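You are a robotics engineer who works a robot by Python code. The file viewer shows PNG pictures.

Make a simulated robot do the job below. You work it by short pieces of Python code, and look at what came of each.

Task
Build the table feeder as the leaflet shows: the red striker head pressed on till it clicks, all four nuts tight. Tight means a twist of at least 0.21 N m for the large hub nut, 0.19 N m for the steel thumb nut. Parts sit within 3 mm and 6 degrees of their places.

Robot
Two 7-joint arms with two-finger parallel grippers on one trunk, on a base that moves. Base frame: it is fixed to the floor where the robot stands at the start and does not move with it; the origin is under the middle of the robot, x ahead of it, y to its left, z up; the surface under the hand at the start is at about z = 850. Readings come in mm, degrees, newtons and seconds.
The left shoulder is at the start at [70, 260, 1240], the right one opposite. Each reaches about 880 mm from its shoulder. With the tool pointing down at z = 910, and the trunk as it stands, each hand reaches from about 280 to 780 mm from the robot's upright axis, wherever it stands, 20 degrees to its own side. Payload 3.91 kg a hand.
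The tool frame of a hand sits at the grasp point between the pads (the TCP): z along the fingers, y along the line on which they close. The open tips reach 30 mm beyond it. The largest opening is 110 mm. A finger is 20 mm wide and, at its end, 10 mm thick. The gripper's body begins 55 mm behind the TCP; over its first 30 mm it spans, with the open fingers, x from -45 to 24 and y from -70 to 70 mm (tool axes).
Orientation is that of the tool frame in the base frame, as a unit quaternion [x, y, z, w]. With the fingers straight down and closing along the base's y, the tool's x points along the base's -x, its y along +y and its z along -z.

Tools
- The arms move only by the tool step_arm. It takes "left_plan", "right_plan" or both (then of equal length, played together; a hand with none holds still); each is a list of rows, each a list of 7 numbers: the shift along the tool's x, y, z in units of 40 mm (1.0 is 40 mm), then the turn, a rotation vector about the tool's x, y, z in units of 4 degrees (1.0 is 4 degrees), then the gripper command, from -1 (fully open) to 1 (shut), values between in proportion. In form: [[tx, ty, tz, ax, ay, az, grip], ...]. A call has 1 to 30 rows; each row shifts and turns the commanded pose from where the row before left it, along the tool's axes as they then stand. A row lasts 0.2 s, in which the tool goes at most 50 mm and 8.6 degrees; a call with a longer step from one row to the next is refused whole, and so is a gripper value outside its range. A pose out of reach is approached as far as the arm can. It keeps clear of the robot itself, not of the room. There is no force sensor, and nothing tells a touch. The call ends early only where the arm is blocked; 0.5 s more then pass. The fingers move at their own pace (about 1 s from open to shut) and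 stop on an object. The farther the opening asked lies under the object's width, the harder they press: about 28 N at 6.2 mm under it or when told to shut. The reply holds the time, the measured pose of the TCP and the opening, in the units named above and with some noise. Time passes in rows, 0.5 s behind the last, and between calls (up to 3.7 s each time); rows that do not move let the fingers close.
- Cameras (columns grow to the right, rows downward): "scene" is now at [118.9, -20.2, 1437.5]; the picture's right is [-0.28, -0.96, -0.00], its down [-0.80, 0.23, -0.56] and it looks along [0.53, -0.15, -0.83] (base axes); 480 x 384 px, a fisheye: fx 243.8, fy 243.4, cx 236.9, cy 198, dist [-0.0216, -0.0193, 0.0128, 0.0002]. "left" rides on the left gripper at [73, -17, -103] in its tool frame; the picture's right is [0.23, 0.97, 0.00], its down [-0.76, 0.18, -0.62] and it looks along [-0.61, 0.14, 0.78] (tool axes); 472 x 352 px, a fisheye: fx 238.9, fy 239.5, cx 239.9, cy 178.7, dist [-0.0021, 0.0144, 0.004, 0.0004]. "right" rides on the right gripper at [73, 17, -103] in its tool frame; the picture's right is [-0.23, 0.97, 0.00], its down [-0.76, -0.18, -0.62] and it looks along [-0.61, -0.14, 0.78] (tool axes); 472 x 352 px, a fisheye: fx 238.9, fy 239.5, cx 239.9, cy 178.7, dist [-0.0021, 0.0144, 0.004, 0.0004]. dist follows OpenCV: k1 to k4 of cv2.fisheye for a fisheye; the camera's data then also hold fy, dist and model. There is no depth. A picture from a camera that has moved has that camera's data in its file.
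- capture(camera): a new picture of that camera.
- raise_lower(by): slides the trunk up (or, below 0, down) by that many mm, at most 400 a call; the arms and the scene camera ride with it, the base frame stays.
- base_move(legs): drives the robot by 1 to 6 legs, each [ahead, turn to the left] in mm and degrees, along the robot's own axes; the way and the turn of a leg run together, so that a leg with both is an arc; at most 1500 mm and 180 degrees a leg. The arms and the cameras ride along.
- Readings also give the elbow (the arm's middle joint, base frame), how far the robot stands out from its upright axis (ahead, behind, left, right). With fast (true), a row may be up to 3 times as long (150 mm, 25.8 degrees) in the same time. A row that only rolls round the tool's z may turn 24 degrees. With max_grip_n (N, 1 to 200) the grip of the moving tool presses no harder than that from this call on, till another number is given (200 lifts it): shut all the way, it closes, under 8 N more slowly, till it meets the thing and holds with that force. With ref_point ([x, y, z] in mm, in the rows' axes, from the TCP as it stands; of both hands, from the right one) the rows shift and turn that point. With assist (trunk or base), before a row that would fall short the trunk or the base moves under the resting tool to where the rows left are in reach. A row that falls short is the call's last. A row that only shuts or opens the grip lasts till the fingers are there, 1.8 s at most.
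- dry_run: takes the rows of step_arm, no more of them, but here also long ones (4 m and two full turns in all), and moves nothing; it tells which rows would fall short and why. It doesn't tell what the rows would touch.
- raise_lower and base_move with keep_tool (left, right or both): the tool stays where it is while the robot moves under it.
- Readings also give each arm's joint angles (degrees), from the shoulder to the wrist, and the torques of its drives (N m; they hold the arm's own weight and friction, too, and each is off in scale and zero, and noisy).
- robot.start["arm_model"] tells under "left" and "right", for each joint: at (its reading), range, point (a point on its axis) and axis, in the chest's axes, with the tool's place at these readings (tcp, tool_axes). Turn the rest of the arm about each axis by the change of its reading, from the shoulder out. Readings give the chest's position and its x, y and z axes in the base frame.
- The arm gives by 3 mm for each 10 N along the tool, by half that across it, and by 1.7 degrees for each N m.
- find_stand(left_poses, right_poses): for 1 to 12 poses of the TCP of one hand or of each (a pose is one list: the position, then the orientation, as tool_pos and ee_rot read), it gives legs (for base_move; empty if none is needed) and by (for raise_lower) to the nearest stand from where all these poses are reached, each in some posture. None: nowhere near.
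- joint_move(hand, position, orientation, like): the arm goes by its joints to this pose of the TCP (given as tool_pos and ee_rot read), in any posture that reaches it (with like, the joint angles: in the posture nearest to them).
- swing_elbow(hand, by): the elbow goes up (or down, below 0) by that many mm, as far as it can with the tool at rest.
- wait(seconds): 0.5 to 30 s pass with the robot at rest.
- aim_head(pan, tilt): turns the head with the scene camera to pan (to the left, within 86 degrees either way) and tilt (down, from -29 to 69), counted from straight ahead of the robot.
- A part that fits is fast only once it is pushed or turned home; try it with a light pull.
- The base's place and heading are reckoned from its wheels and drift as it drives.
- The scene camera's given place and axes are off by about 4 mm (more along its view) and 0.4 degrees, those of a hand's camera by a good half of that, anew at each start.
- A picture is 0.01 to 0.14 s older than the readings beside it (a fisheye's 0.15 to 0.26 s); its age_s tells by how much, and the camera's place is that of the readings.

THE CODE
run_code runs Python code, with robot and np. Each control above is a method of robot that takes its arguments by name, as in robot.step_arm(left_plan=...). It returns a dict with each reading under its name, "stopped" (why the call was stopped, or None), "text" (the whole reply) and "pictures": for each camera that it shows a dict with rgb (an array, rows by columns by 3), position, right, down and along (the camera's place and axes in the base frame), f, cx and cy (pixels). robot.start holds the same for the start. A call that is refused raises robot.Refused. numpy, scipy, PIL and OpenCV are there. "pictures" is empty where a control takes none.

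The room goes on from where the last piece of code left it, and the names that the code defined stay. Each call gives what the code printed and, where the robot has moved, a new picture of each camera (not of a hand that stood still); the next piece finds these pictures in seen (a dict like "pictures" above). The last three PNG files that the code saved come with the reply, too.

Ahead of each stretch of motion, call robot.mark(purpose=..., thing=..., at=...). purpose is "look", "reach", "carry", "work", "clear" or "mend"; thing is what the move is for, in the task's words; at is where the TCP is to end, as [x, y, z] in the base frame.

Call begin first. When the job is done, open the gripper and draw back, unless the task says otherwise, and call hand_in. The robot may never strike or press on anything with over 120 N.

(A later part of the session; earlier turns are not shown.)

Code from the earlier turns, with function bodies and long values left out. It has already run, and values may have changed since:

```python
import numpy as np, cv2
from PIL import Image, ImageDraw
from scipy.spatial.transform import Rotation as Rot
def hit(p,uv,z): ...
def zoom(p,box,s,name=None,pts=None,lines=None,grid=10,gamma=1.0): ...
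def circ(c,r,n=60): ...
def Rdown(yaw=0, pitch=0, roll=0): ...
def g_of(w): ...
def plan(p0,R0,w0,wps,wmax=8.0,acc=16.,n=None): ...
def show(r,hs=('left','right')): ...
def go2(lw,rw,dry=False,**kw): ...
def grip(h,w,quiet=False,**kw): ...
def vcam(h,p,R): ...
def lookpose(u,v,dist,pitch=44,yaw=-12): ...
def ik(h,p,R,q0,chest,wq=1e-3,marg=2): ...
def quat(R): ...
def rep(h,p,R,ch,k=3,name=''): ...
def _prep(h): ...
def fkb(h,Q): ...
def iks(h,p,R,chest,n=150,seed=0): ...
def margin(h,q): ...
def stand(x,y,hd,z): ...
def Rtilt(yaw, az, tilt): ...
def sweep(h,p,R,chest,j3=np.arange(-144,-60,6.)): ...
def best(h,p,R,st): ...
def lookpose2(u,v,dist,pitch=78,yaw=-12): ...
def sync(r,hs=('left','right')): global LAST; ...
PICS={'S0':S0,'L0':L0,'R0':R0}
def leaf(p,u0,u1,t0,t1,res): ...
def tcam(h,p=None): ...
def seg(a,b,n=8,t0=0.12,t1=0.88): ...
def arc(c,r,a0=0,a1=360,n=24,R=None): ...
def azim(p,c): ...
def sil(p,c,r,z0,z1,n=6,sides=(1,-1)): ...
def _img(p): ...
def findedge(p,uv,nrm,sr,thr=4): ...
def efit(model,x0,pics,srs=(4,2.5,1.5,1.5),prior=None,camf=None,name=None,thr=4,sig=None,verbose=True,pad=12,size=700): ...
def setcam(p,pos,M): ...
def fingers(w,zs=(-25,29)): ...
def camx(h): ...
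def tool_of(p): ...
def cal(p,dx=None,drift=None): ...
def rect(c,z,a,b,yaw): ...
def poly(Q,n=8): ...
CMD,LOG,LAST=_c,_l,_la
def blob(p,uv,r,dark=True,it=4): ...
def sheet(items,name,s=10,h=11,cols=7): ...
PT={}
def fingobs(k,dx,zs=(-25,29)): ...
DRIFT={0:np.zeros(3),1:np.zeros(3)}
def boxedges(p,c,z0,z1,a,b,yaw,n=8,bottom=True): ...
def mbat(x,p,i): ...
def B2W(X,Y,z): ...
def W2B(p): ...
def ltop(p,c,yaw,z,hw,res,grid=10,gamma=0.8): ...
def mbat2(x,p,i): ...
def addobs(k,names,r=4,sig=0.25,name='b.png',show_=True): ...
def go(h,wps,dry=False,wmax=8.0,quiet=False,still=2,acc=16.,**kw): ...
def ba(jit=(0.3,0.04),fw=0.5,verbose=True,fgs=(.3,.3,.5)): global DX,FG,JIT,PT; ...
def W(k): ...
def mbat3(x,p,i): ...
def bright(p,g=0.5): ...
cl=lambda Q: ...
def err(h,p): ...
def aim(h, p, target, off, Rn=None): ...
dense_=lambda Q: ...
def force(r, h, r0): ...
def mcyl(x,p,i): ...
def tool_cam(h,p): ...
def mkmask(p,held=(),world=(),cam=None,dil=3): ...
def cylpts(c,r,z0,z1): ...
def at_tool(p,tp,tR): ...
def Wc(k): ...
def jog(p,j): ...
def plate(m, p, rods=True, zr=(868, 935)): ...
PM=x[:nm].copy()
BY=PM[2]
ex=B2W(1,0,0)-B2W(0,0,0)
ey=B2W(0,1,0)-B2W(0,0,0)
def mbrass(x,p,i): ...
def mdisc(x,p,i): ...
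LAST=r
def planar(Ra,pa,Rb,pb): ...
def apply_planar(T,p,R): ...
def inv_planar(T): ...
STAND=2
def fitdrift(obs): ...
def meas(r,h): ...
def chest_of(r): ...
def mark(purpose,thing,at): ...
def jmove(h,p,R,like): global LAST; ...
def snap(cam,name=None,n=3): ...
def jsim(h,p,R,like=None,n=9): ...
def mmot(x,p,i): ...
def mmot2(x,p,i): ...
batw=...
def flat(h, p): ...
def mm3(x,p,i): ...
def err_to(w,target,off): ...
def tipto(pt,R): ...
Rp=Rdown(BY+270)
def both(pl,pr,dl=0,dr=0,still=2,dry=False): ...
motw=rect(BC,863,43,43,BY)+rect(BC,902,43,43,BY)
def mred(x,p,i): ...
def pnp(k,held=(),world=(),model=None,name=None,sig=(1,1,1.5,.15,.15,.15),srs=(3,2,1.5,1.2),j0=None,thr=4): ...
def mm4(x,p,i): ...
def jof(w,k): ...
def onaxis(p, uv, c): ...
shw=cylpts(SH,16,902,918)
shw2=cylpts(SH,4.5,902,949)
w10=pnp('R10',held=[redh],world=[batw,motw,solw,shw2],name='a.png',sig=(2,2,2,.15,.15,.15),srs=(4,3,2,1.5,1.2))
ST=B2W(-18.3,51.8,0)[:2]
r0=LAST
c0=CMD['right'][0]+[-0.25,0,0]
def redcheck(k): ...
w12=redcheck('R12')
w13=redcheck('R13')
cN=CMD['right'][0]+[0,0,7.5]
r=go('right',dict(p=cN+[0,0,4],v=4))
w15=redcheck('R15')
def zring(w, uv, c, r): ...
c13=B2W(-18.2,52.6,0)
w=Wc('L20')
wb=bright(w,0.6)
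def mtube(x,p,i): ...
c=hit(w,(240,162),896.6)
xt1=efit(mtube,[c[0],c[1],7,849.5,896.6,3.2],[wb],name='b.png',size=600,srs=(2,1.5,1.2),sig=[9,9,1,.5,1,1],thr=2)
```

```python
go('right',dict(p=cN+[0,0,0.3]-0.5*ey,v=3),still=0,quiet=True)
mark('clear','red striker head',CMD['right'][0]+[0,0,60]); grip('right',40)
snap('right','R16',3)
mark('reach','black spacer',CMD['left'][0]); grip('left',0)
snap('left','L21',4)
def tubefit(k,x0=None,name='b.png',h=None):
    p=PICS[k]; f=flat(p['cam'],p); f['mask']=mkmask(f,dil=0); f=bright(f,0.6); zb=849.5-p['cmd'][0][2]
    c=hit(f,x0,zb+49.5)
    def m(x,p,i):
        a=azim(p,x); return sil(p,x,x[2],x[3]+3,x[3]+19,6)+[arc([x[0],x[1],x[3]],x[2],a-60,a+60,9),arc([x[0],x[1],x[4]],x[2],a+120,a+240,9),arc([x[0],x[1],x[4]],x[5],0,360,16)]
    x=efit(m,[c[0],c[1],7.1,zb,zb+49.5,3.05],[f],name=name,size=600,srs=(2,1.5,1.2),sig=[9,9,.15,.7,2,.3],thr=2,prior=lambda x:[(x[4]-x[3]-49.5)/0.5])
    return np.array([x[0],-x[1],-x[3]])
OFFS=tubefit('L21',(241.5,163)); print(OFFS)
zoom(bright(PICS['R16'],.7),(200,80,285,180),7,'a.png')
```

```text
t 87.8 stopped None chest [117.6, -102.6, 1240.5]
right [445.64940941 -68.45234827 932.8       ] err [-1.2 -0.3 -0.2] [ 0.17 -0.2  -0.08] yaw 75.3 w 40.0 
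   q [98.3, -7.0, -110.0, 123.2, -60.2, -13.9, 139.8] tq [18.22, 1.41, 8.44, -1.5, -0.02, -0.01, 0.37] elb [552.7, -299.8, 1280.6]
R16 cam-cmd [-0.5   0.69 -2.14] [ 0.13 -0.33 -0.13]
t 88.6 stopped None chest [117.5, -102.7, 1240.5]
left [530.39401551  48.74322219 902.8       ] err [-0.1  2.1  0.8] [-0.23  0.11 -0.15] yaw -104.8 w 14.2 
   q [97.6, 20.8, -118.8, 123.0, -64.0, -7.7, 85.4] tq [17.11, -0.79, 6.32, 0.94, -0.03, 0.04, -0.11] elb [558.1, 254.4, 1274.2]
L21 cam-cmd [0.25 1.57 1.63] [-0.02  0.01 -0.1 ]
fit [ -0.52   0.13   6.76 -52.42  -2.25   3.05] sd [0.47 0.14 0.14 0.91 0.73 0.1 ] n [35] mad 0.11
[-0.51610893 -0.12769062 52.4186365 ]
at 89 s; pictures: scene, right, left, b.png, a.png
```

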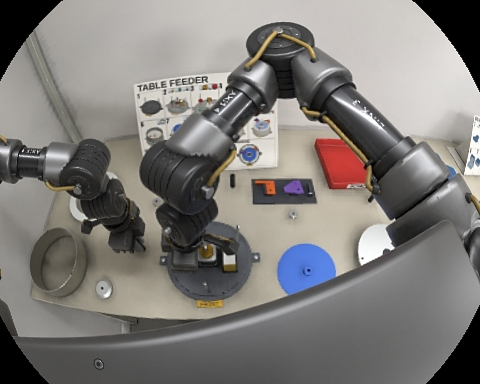

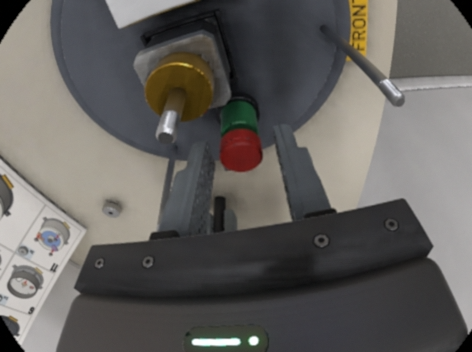

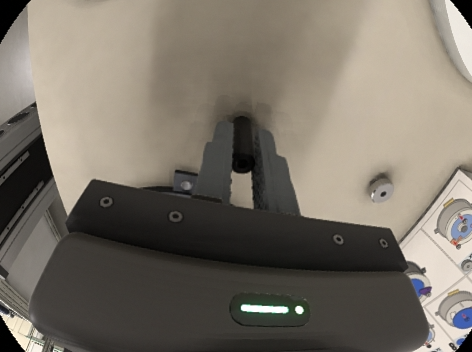

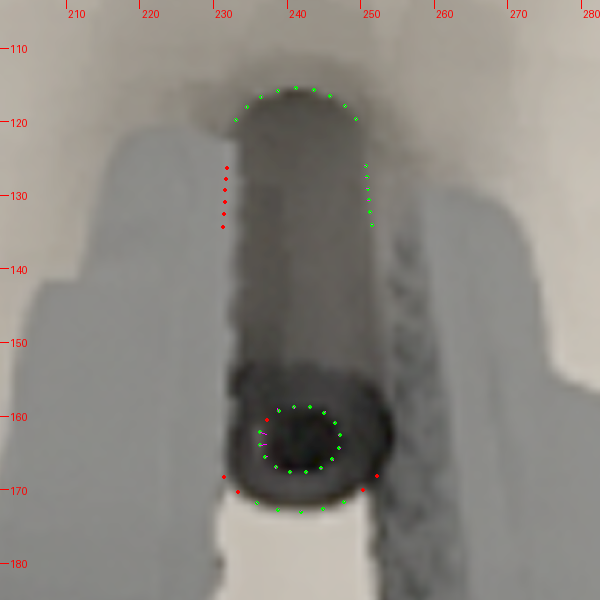

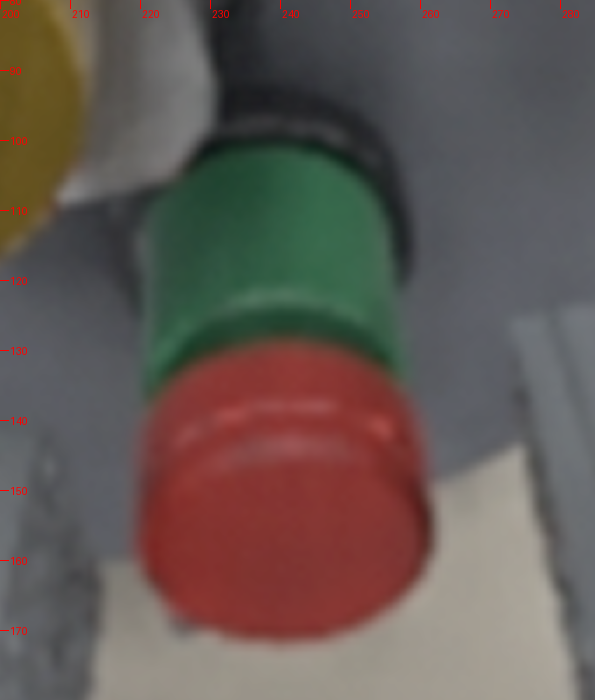

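```python
OFFS=np.array([-0.9,0,52.8])
ROD={n:B2W(PM[5]*np.cos(np.radians(a)),PM[5]*np.sin(np.radians(a)),0)[:2] for n,a in(('L',60),('F',180),('R',-60))}
sp2=np.r_[PT['sp2'][:2],901.5]; Rs=Rdown(BY+75)
wr=[dict(p=CMD['right'][0]+[0,0,80],b=40),dict(p=sp2+[0,0,100],R=Rs,w=36,b=55),dict(p=sp2+[0,0,35],b=5),dict(p=sp2,v=20)]
tg=np.r_[ROD['L'],962]-Rp@OFFS
wl=[dict(p=CMD['left'][0]+[0,0,128],b=55),dict(p=tg+[0,0,12],b=12),dict(p=tg,v=12)]
pl=plan(*CMD['left'],wl); pr=plan(*CMD['right'],wr); print(len(pl),len(pr))
r=both(pl,pr,dl=5,dry=True)
if 'every row' in r['text']:
    mark('carry','black spacer',np.r_[ROD['L'],863.3]-Rp@OFFS); r=both(pl,pr,dl=5)
    snap('right','R17',4); snap('left','L22',4)
```

```text
8 13
13 rows: every row is in reach
t 91.8 stopped None chest [118.7, -101.5, 1240.5]
left [ 513.26477471  -56.03573137 1015.5       ] err [-0.3  1.5  0.7] [-0.23  0.11 -0.15] yaw -104.8 w 14.1 
   q [110.8, 6.8, -107.2, 122.5, -66.7, 9.8, 101.4] tq [15.86, 0.5, 6.7, -1.16, -0.03, -0.04, -0.08] elb [552.2, 160.7, 1364.9]
right [ 654.53057971 -246.01010422  900.        ] err [-0.1 -0.5 -1.5] [-0.04 -0.16  0.33] yaw 60.7 w 35.7 
   q [97.7, 12.6, -120.2, 90.9, -61.3, 6.9, 106.0] tq [23.97, 1.22, 8.24, -2.41, -0.24, -0.04, 0.44] elb [553.2, -431.7, 1275.8]
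R17 cam-cmd [ 0.65 -0.78 -2.18] [-0.01 -0.26  0.13]
L22 cam-cmd [-1.9   0.76  1.16] [-0.12  0.03 -0.1 ]
at 92 s; pictures: scene, right, left
```

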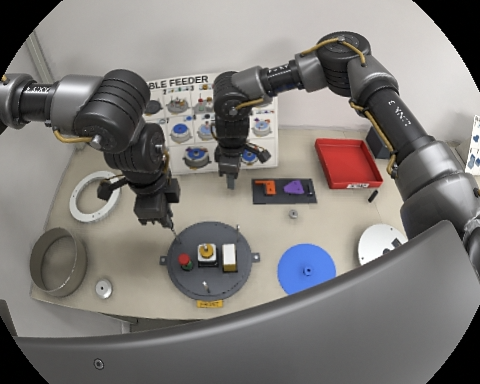

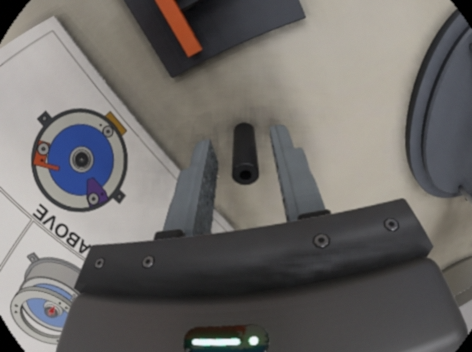

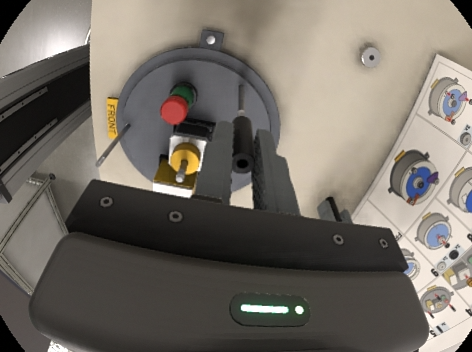

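```python
solw=cylpts(ST,13,863,913); INNER=[batw,motw,solw,shw,shw2]
tubeh=lambda o:cylpts(o,7.4,o[2]-50,o[2])
w22=pnp('L22',held=[tubeh(OFFS)],world=INNER,name='a.png',sig=(2,2,2,.15,.15,.15),j0=[-0.3,0.3,0.3]); print('to go',err_to(w22,np.r_[ROD['L'],962],OFFS).round(2))
tp,tR=w22['tool']; q=tp+tR@OFFS
zoom(bright(w22,.7),(220,75,265,130),14,'b.png',lines=[circ(np.r_[ROD['L'],z],2.6) for z in(863.3,930,950.3)]+[circ(q,7.15)])
def tubefit(k,x0,name='b.png',closed=True):
    p=PICS[k]; f=flat(p['cam'],p); f['mask']=mkmask(f,dil=0); f=bright(f,0.6); zb=849.5-p['cmd'][0][2]
    c=hit(f,x0,zb+49.5)
    def m(x,p,i):
        a=azim(p,x); return ([] if closed else sil(p,x,x[2],x[3]+10,x[4]-3,10))+[arc([x[0],x[1],x[3]],x[2],a-60,a+60,9),arc([x[0],x[1],x[4]],x[2],a+120,a+240,9),arc([x[0],x[1],x[4]],x[5],0,360,16)]
    x=efit(m,[c[0],c[1],7.1,zb,zb+49.5,3.05],[f],name=name,size=600,srs=(2,1.5,1.2),sig=[9,9,.1,1,2,.3],thr=2,prior=lambda x:[(x[4]-x[3]-49.6)/0.3])
    return np.array([x[0],-x[1],-x[3]])
print(tubefit('R17',(245.5,173.5),'c.png',False))
```

```text
fit [ 0.38 -0.36 -0.92 -0.03  0.01 -0.1 ] sd [0.27 0.44 0.44 0.14 0.12 0.09] n [84] mad 0.12
to go [-0.07  0.09  0.62]
fit [ -1.46  -0.79   7.1  -51.72  -2.02   2.96] sd [0.51 0.11 0.07 0.92 0.71 0.07] n [54] mad 0.13
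[-1.4630098   0.79425036 51.7189231 ]
at 92 s; pictures: a.png, b.png, c.png
```

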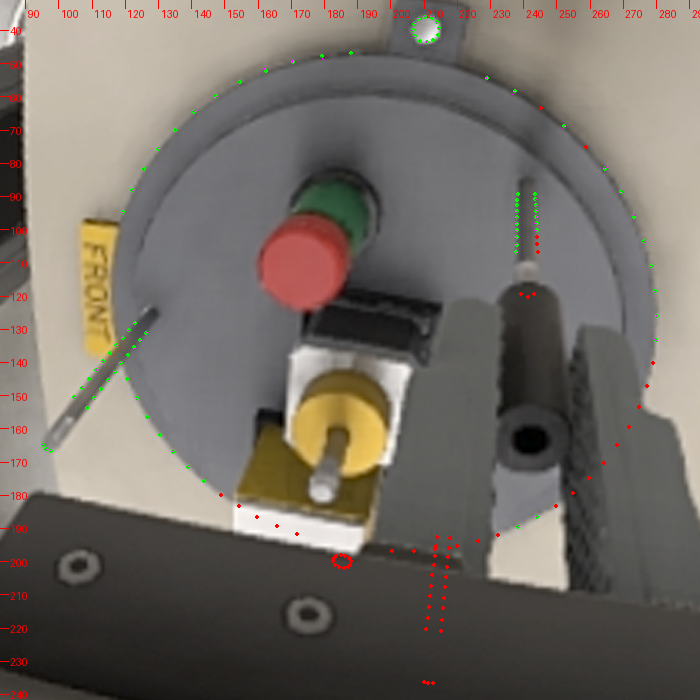

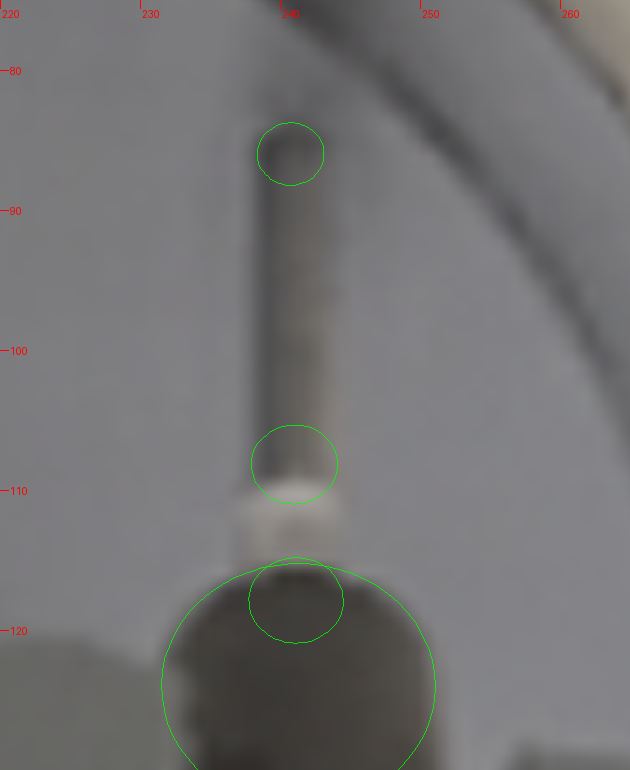

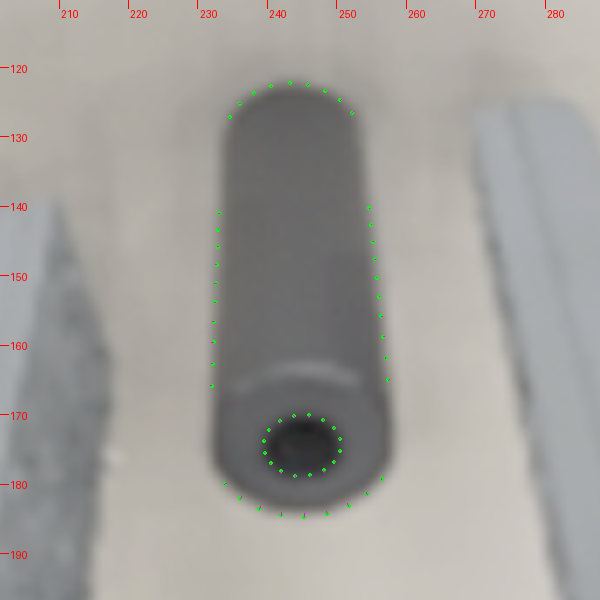

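```python
def probe(h,target,v=4,fast_to=None,lim=2.6,**kw):
    r0=LAST; wp=[]
    if fast_to is not None: wp.append(dict(p=np.array(target)+[0,0,fast_to],v=10,b=0.5))
    wp.append(dict(p=target,v=v)); r=go(h,wp,quiet=True,**kw)
    fz=force(r,h,r0); lag=meas(r,h)[0]-CMD[h][0]; cz=apply_planar(DRIFT[STAND],*tool_of(dict(robot.capture(camera=h)['pictures'][h],cam=h)))[0]-CMD[h][0]
    lag0=meas(r0,h)[0][2]
    print('probe',h,'force',fz,'lag read',lag.round(1),'cam',cz.round(1),'w',r[h+'_width'])
    return (lag[2]+cz[2])/2<lim and fz[2]<7
c=CMD['left'][0]+err_to(w22,np.r_[ROD['L'],863.3],OFFS)
ok=probe('left',c+[0,0,945-863.3],fast_to=7,still=0)
if ok:
    ok=probe('left',c,v=5,fast_to=6) if False else None
    r0=LAST; r=go('left',[dict(p=c+[0,0,6],v=20,b=1),dict(p=c,v=4)]); print(force(r,'left',r0))
snap('left','L23',3); zoom(bright(PICS['L23'],.7),(200,85,290,215),6,'a.png')
```

```text
probe left force [ 1.2 -0.8 -2.6] lag read [ 0.4  1.3 -0.7] cam [-2.4  0.9  0.4] w 14.1
t 94.6 stopped None chest [117.8, -103.2, 1238.7]
left [514.66502031 -55.83745819 916.9       ] err [1.1 1.6 0.2] [-0.23  0.11 -0.15] yaw -104.8 w 14.1 
   q [99.2, 4.2, -115.0, 117.7, -64.1, -2.8, 97.7] tq [16.75, -0.51, 7.25, -0.04, 0.03, 0.01, -0.18] elb [570.7, 146.6, 1289.2]
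[ 1.7  0.5 -1.6]
L23 cam-cmd [-0.5   0.35 -0.49] [-0.02  0.1  -0.12]
at 95 s; pictures: scene, left, a.png
```

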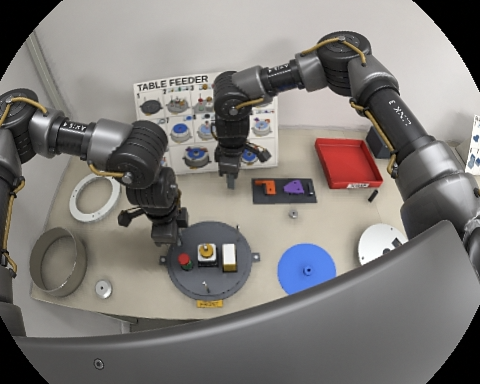

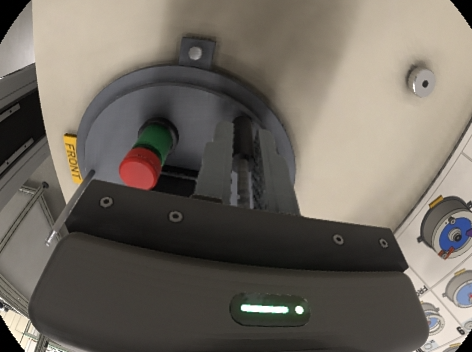

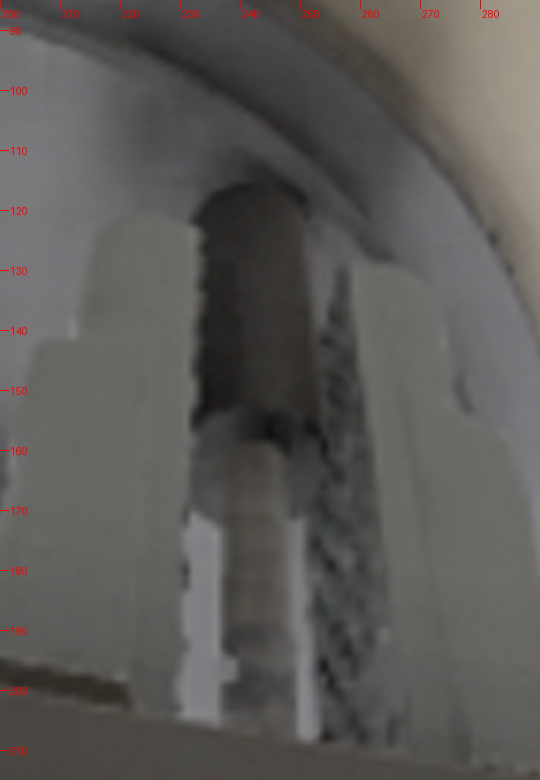

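```python
mark('clear','black spacer',CMD['left'][0]+[0,0,90]); grip('left',30,quiet=True)
mark('reach','black spacer',CMD['right'][0]); grip('right',0)
snap('right','R18',4); OFFS=tubefit('R18',(244,173.5),'c.png'); print(OFFS)
Rs2=Rdown(BY+120); tg=np.r_[ROD['R'],962]-Rs2@OFFS
wr=[dict(p=CMD['right'][0]+[0,0,60],b=35),dict(p=tg+[0,0,14]+35*ex,R=Rs2,b=30),dict(p=tg+[0,0,10],b=8),dict(p=tg,v=12)]
wl=[dict(p=CMD['left'][0]+[0,0,100],b=35),dict(p=B2W(40,270,1025),w=50)]
pl=plan(*CMD['left'],wl); pr=plan(*CMD['right'],wr); print(len(pl),len(pr))
r=both(pl,pr,dr=2,dry=True)
if 'every row' in r['text']:
    mark('carry','black spacer',np.r_[ROD['R'],863.3]-Rs2@OFFS); r=both(pl,pr,dr=2)
    snap('right','R19',4); snap('left','L24',3)
    INNER.append(cylpts(ROD['L'],7.5,863,914))
    w=pnp('R19',held=[tubeh(OFFS)],world=INNER,name='a.png',sig=(2,2,2,.15,.15,.15),j0=[0,-1.5,1]); print('to go',err_to(w,np.r_[ROD['R'],962],OFFS).round(2))
    tp,tR=w['tool']; q=tp+tR@OFFS
    zoom(bright(w,.7),(220,80,265,140),12,'b.png',lines=[circ(np.r_[ROD['R'],z],2.6) for z in(863.3,930,950.3)]+[circ(q,7.15)])
```

```text
t 96.0 stopped None chest [117.7, -103.2, 1238.8]
right [ 655.03033266 -246.21072073  899.8       ] err [ 0.4 -0.7 -1.7] [ 0.06 -0.1   0.33] yaw 60.7 w 14.0 
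   q [97.8, 12.7, -120.2, 91.0, -61.4, 7.0, 106.0] tq [23.34, 0.3, 8.08, -2.51, -0.28, 0.06, 0.4] elb [552.6, -430.6, 1274.1]
R18 cam-cmd [ 1.03 -0.84 -2.37] [ 0.02 -0.23  0.11]
fit [ -1.31  -0.     6.82 -51.58  -1.65   3.08] sd [0.7  0.16 0.18 1.21 0.95 0.08] n [31] mad 0.13
[-1.31488686  0.00224649 51.58227205]
9 11
13 rows: every row is in reach
t 99.1 stopped None chest [119.0, -101.7, 1240.2]
left [ 560.29796317  133.00640463 1024.9       ] err [ 0.2  1.2 -0.1] [-0.05  0.25 -0.15] yaw -104.8 w 50.1 
   q [114.9, 36.6, -115.6, 126.5, -70.1, 10.2, 74.0] tq [15.01, -3.57, 7.08, -1.26, 0.02, 0.04, -0.08] elb [495.6, 351.1, 1364.5]
right [ 475.48436609 -202.28924662 1010.6       ] err [-0.8  0.8 -3. ] [0.   0.   0.15] yaw 105.5 w 14.0 
   q [113.0, 9.9, -109.5, 133.1, -63.6, 6.6, 103.8] tq [18.65, 2.12, 7.25, -2.65, -0.26, 0.09, 0.38] elb [529.3, -410.9, 1377.1]
R19 cam-cmd [-1.32  0.4  -1.69] [0.06 0.09 0.01]
L24 cam-cmd [-0.97  2.31  0.33] [-0.02  0.21 -0.13]
fit [ 0.14  1.45  0.52 -0.18 -0.03  0.41] sd [0.35 0.89 0.61 0.34 0.13 0.1 ] n [67] mad 0.19
to go [-0.16  0.21 -1.52]
at 99 s; pictures: scene, right, left, c.png, a.png, b.png
```

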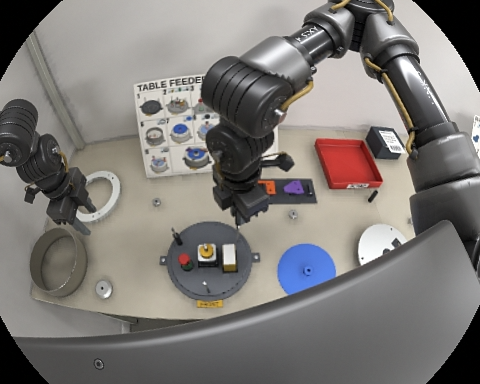

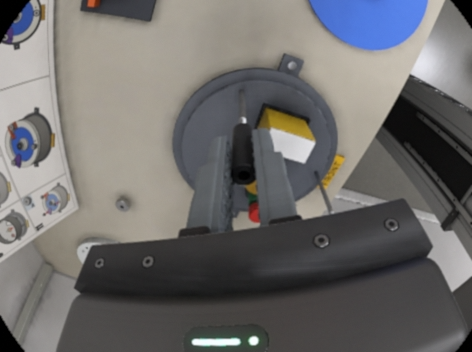

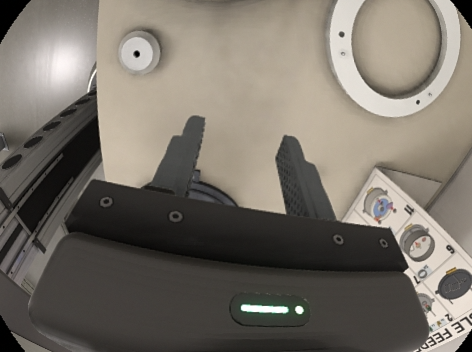

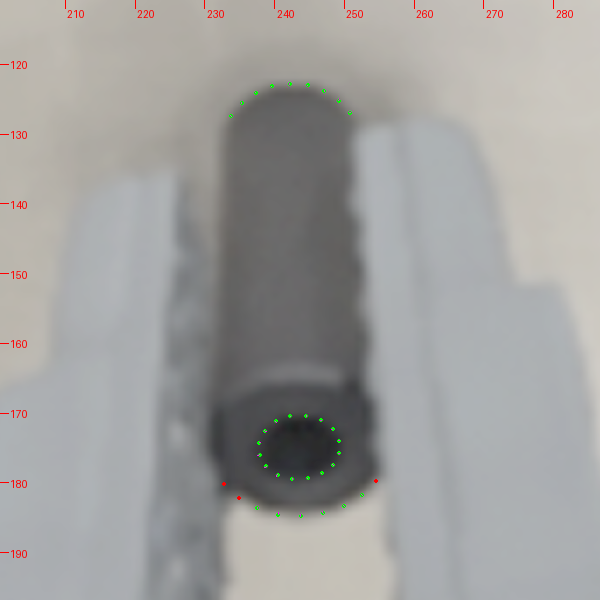

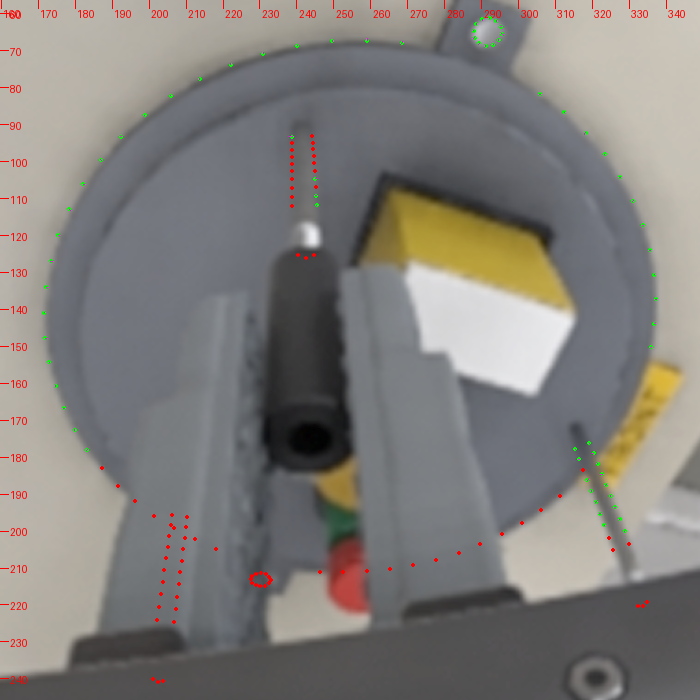

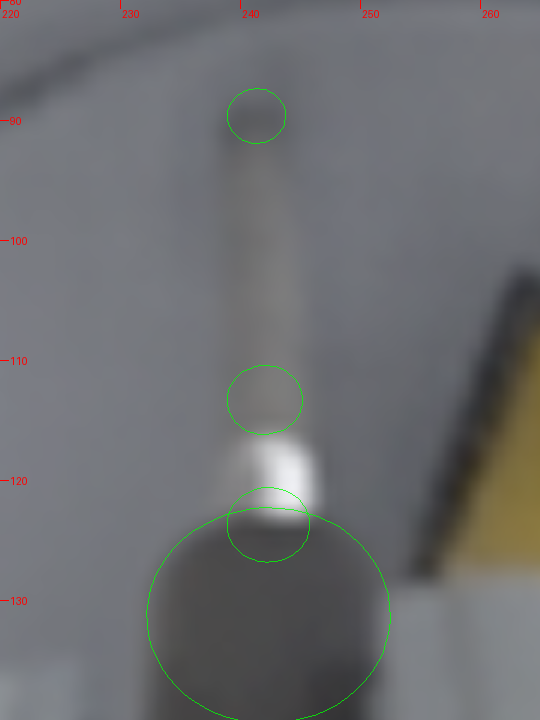

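```python
print('thread start',zring(w22,(240.7,109.3),ROD['L'],2.6))
ZT=938.3
def rim(p,c,r,ztop,zbot,rngs,yaw):
    E=[]
    for a0,a1,n in rngs:
        P,T=arc(np.r_[c[:2],ztop],r,yaw+a0,yaw+a1,n); nr=(P-np.r_[c[:2],ztop])/r
        face=((np.asarray(p['position'])-P)*nr).sum(1)>0; P[face,2]=zbot; E.append((P,T))
    return E
def plate(m,p,rods=True,zr=(868,933),bare='LFR'):
    Z=Rot.from_euler('z',m[2],degrees=True).as_matrix(); c=np.array([m[0],m[1],0]); T=lambda X,Y,z:c+Z@[X,Y,z]
    E=rim(p,c,m[3],m[4],849.7,((-78,78,30),(102,160,12),(200,258,12)),m[2])
    for nme,a in(('L',60),('F',180),('R',-60)):
        q=T(m[5]*np.cos(np.radians(a)),m[5]*np.sin(np.radians(a)),0); az=azim(p,q)
        if rods: E+=sil(p,q,m[6],zr[0] if nme in bare else 917,zr[1],10 if nme in bare else 4)+[arc([q[0],q[1],m[7]],m[6]-0.7,az+130,az+230,3),arc([q[0],q[1],ZT],m[6],az-35,az+35,3)]
    for sg in(1,-1): E.append(arc(T(0,sg*m[8],m[9]),m[10],0,360,12))
    return E
for k,hd,j0 in(('L22',[tubeh(np.array([-.9,0,52.8]))],[0,0,0]),):
    w_=pnp(k,held=hd,world=INNER[:5],sig=(2,2,2,.15,.15,.15),j0=j0); print(jof(w_,k))
w=pnp('R19',held=[tubeh(OFFS)],world=INNER,name='a.png',sig=(2,2,2,.15,.15,.15),j0=[0,-1,-1],model=lambda p:plate(PM,p,bare='FR'),thr=2.5); print(jof(w,'R19'),'to go',err_to(w,np.r_[ROD['R'],962],OFFS).round(2))
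tp,tR=w['tool']; q=tp+tR@OFFS
zoom(bright(w,.7),(220,80,265,140),12,'b.png',lines=[circ(np.r_[ROD['R'],z],2.6) for z in(863.3,ZT)]+[circ(q,7.15)])
```

```text
thread start 938.91
fit [ 0.14  0.2  -0.88 -0.14  0.05 -0.08] sd [0.26 0.32 0.35 0.12 0.11 0.07] n [87] mad 0.13
[ 0.13822053  0.20345291 -0.88375722]
fit [-0.11 -0.83  1.45  0.12  0.03  0.01] sd [0.3  0.39 0.37 0.15 0.11 0.07] n [79] mad 0.14
[-0.11231556 -1.82522349  0.4511299 ] to go [ 0.14  1.71 -0.45]
at 99 s; pictures: a.png, b.png
```

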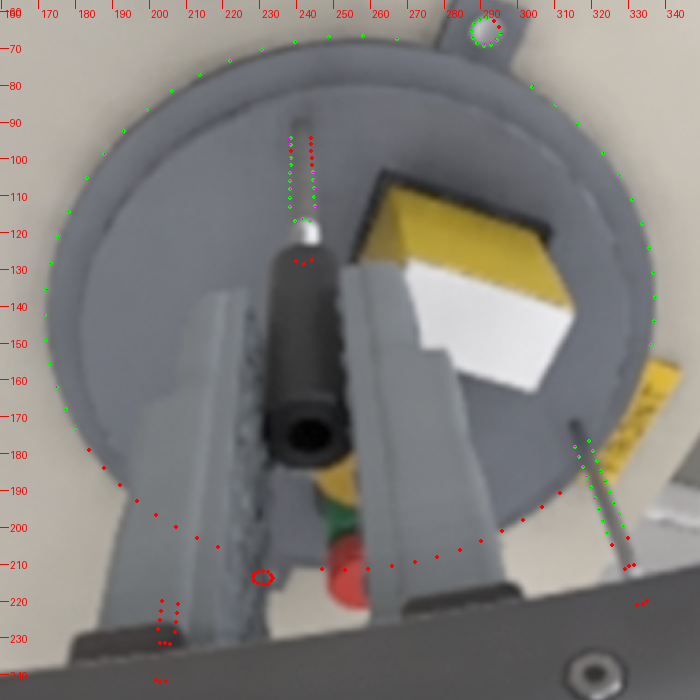

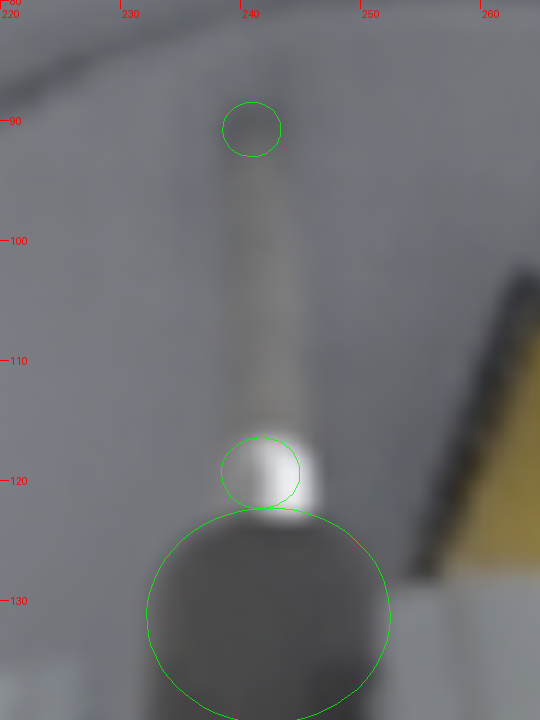

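```python
OFFS=np.array([-1.5,0,51.7])
c=CMD['right'][0]+err_to(w,np.r_[ROD['R'],863.3],OFFS)
def thread_on(h,c,zfoot,ztip,depth=5.3,lag0=0,v=20,vend=4,stop=0,**kw):
    # c: command for the final pose, where the part's foot is at zfoot; first goes depth past the tip and checks the lag
    r0=LAST; pr=c+[0,0,ztip-depth-zfoot]
    r=go(h,[dict(p=pr+[0,0,depth+2.5],v=8,b=0.5),dict(p=pr,v=3.5)],quiet=True,still=0,**kw)
    fz=force(r,h,r0); lag=meas(r,h)[0]-CMD[h][0]; cz=apply_planar(DRIFT[STAND],*tool_of(dict(robot.capture(camera=h)['pictures'][h],cam=h)))[0]-CMD[h][0]
    ok=(lag[2]+cz[2])/2-lag0<2.4 and fz[2]<6
    print('probe',h,'force',fz,'lag read',lag.round(1),'cam',cz.round(1),'w',r[h+'_width'],ok)
    if ok:
        r=go(h,[dict(p=c+[0,0,5+stop],v=v,b=1),dict(p=c+[0,0,stop],v=vend)],**kw); print(force(r,h,r0))
    return ok
ok=thread_on('right',c,863.3,950.3,lag0=-1.5)
snap('right','R20',3); zoom(bright(PICS['R20'],.7),(200,85,290,215),6,'a.png')
```

```text
probe right force [ 1.3 -0.9  0.4] lag read [ 0.   0.6 -0.6] cam [ 0.4  0.8 -0.8] w 14.0 True
t 102.0 stopped None chest [117.0, -102.9, 1240.2]
right [ 475.98584571 -201.0898642   914.8       ] err [-0.5  0.5  0.3] [0.   0.   0.08] yaw 105.5 w 14.0 
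   q [99.9, 6.7, -117.7, 127.4, -62.8, -7.5, 99.5] tq [17.83, 0.64, 7.65, -1.42, 0.6, -0.45, 0.44] elb [555.3, -389.3, 1292.0]
[ 3.  -2.3  0.2]
R20 cam-cmd [ 0.64  0.53 -0.83] [-0.06 -0.1   0.09]
at 102 s; pictures: scene, right, a.png
```

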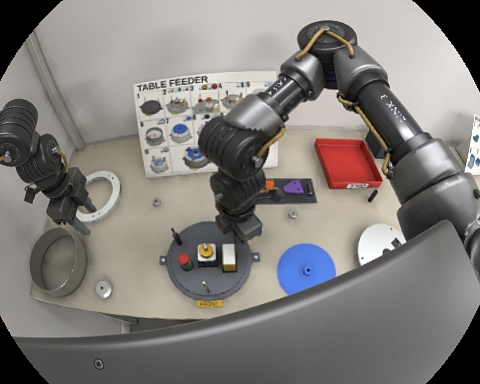

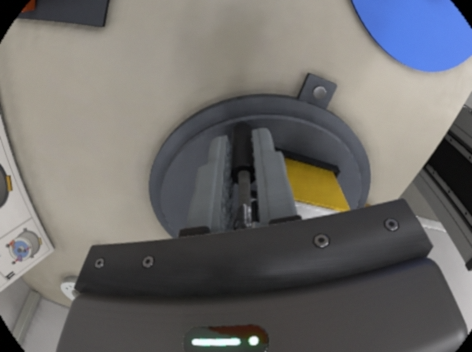

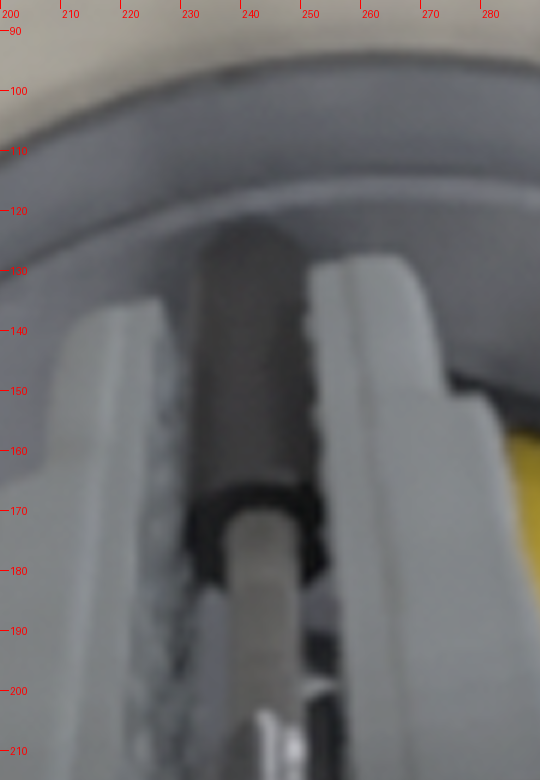

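```python
xt3=efit(lambda x,p,i:mtube(x,p,i)[:4],[475,-646,7.1,849.5,899,3],[W('R0'),W('R1'),W('R2'),W('S3')],name='a.png',size=380,srs=(2,1.5,1.2),sig=[9,9,.5,.5,.5,1],thr=2); print(W2B(xt3))
Image.fromarray(np.hstack([ltop(W(k),xt3,BY,880,70,0.2,10) for k in('R2','R0')])).save('b.png')
ch=chest_of(LAST)
for y in(0,15,30,60): print(y,sweep('right',np.r_[xt3[:2],902],Rdown(BY+y),ch)[0].round())
```

```text
fit [ 469.79 -643.59    6.46  849.94  897.75    3.  ] sd [0.29 0.25 0.12 0.63 0.71 1.33] n [36, 36, 27, 36] mad 0.14
[ 148.40976775 -503.11305356]
0 [ 111.   78. -132.  111.  -68.   -4.  134.]
15 [ 111.   78. -132.  111.  -68.   -4.  119.]
30 [ 111.   78. -132.  111.  -68.   -4.  104.]
60 [ 111.   78. -132.  111.  -68.   -4.   74.]
at 102 s; pictures: a.png, b.png
```

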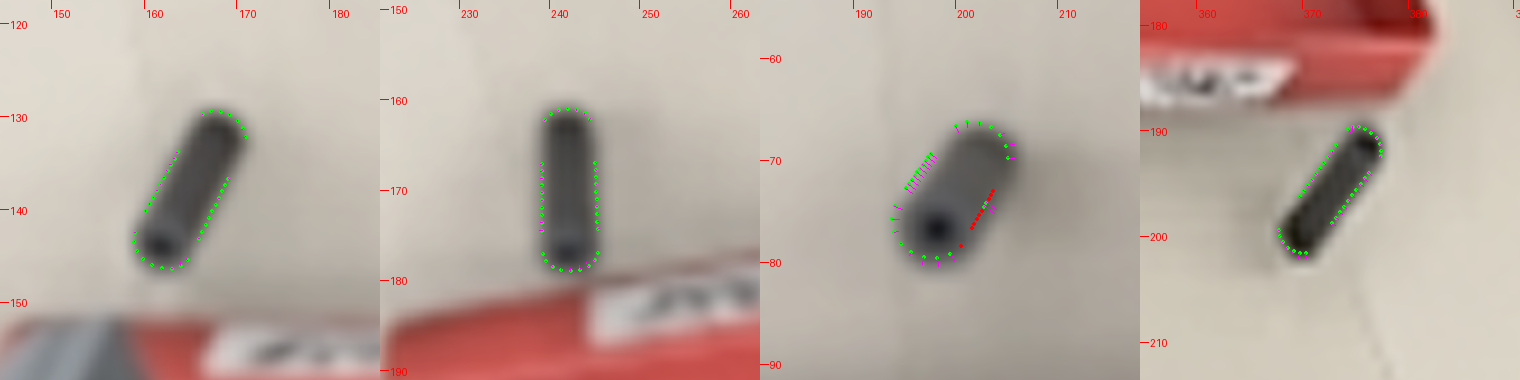

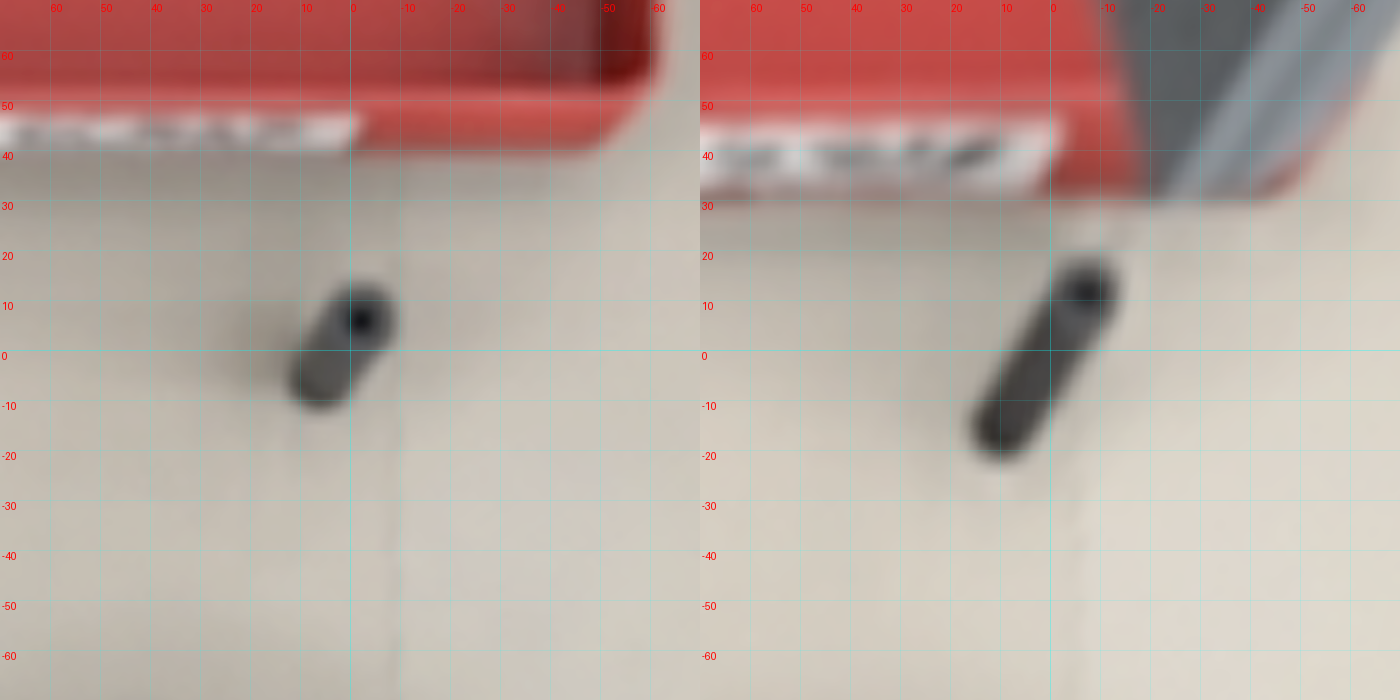

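```python
mark('clear','black spacer',CMD['right'][0]+[0,0,90]); grip('right',28,quiet=True)
sp3=np.r_[470.3,-644.2,902]; Rs=Rdown(BY+90)
wr=[dict(p=CMD['right'][0]+[0,0,92],b=30),dict(p=B2W(150,-300,1005),R=Rdown(BY+100),w=34,b=100),dict(p=sp3+[0,0,75],R=Rs,b=45),dict(p=sp3+[0,0,30],b=5),dict(p=sp3,v=20)]
r=go('right',wr,dry=True)
if 'every row' in r['text']:
    mark('reach','black spacer',sp3); go('right',wr); snap('right','R21',6)
    zoom(bright(PICS['R21'],.8),(312,40,472,220),6,'a.png')
    Image.fromarray(np.hstack([zoom(bright(PICS['L4'],.7),(385,205,472,285),8),zoom(bright(PICS['L5'],.7),(385,225,472,305),8)])).save('b.png')
```

```text
17 rows: every row is in reach
t 106.7 stopped None chest [118.6, -102.5, 1237.3]
right [ 470.1402214  -643.48299104  901.4       ] err [-0.2  0.7 -0.6] [-0.32  0.04 -0.15] yaw 75.2 w 34.3 
   q [109.9, 78.6, -130.0, 111.8, -69.7, -4.1, 44.3] tq [11.41, -5.14, 8.55, -0.96, -0.39, 0.01, 0.42] elb [268.4, -732.9, 1251.4]
R21 cam-cmd [-0.26  0.16 -0.17] [-0.38 -0.1  -0.09]
at 107 s; pictures: scene, right, a.png, b.png
```

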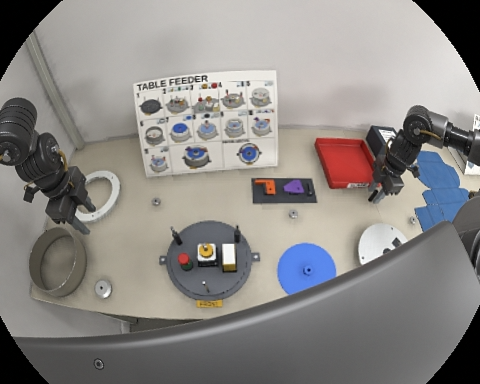

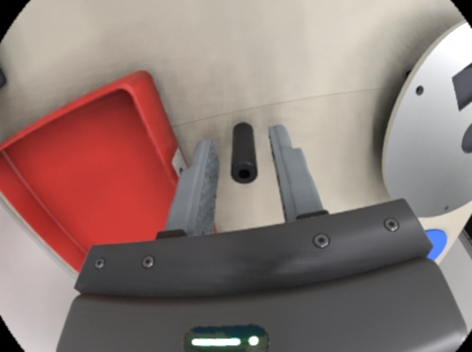

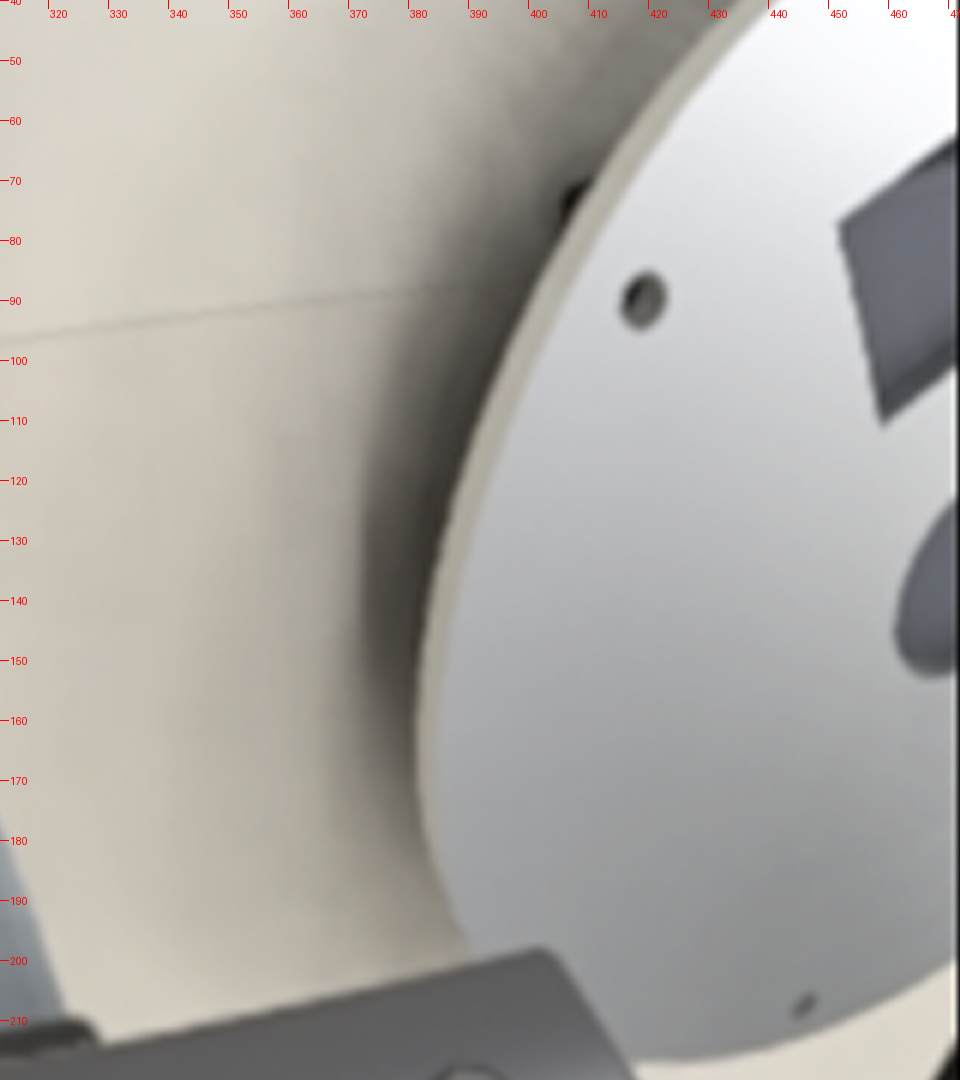

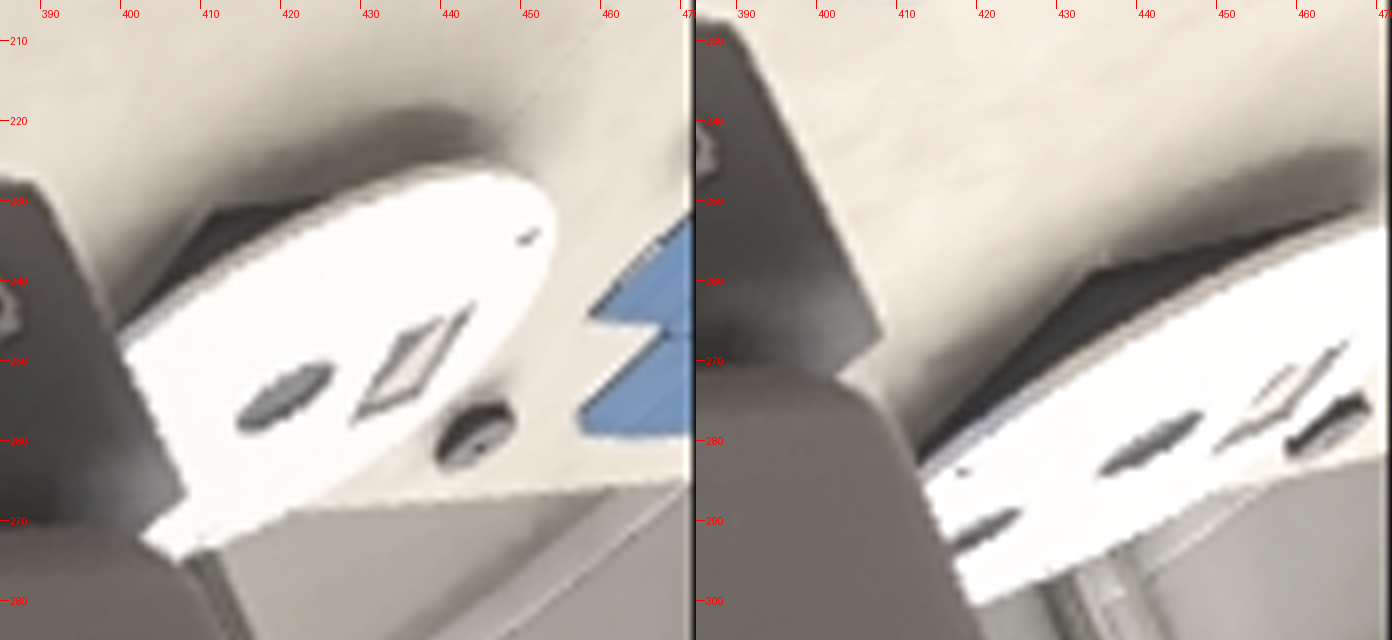

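```python
dh=np.array([PT['deckA'],PT['deckB'],PT['deckC']]); DC=dh.mean(0); print(DC,W2B(DC),[np.degrees(np.arctan2(*(t-DC)[1::-1])).round(1) for t in dh],[np.linalg.norm(t-DC).round(1) for t in dh])
def deckm(m,p,edges='tbhswr'):
    # m: cx,cy,ztop,yaw,R,thick,r_centre,sX,sY,r_s,wX,wY,wa,wb,r_rodhole
    Z=Rot.from_euler('z',m[3],degrees=True).as_matrix(); c=np.array([m[0],m[1],0]); T=lambda X,Y,z=m[2]:c+Z@[X,Y,z]
    E=rim(p,c,m[4],m[2],m[2]-m[5],((0,360,60),),0)
    if 't' in edges:
        az=azim(p,c); E.append(arc(T(0,0),m[4],az-30,az+30,14))
    if 'h' in edges: E.append(arc(T(0,0),m[6],0,360,20))
    if 's' in edges: E.append(arc(T(m[7],m[8]),m[9],0,360,20))
    if 'w' in edges: E+=poly(rect(T(m[10],m[11]),m[2],m[12],m[13],m[3]),7)
    if 'r' in edges:
        for a in(60,180,-60): E.append(arc(T(85.5*np.cos(np.radians(a)),85.5*np.sin(np.radians(a))),m[14],0,360,8))
    return E
Image.fromarray(np.hstack([ltop(W(k),DC,BY+28,DC[2],105,0.3,10,1) for k in('R1','R0')])).save('a.png')
```

```text
[ 288.53166301 -575.14961898  875.98185236] [ -44.26167388 -482.66278445] [np.float64(74.6), np.float64(-45.5), np.float64(-165.5)] [np.float64(85.8), np.float64(85.9), np.float64(85.7)]
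at 107 s; pictures: a.png
```

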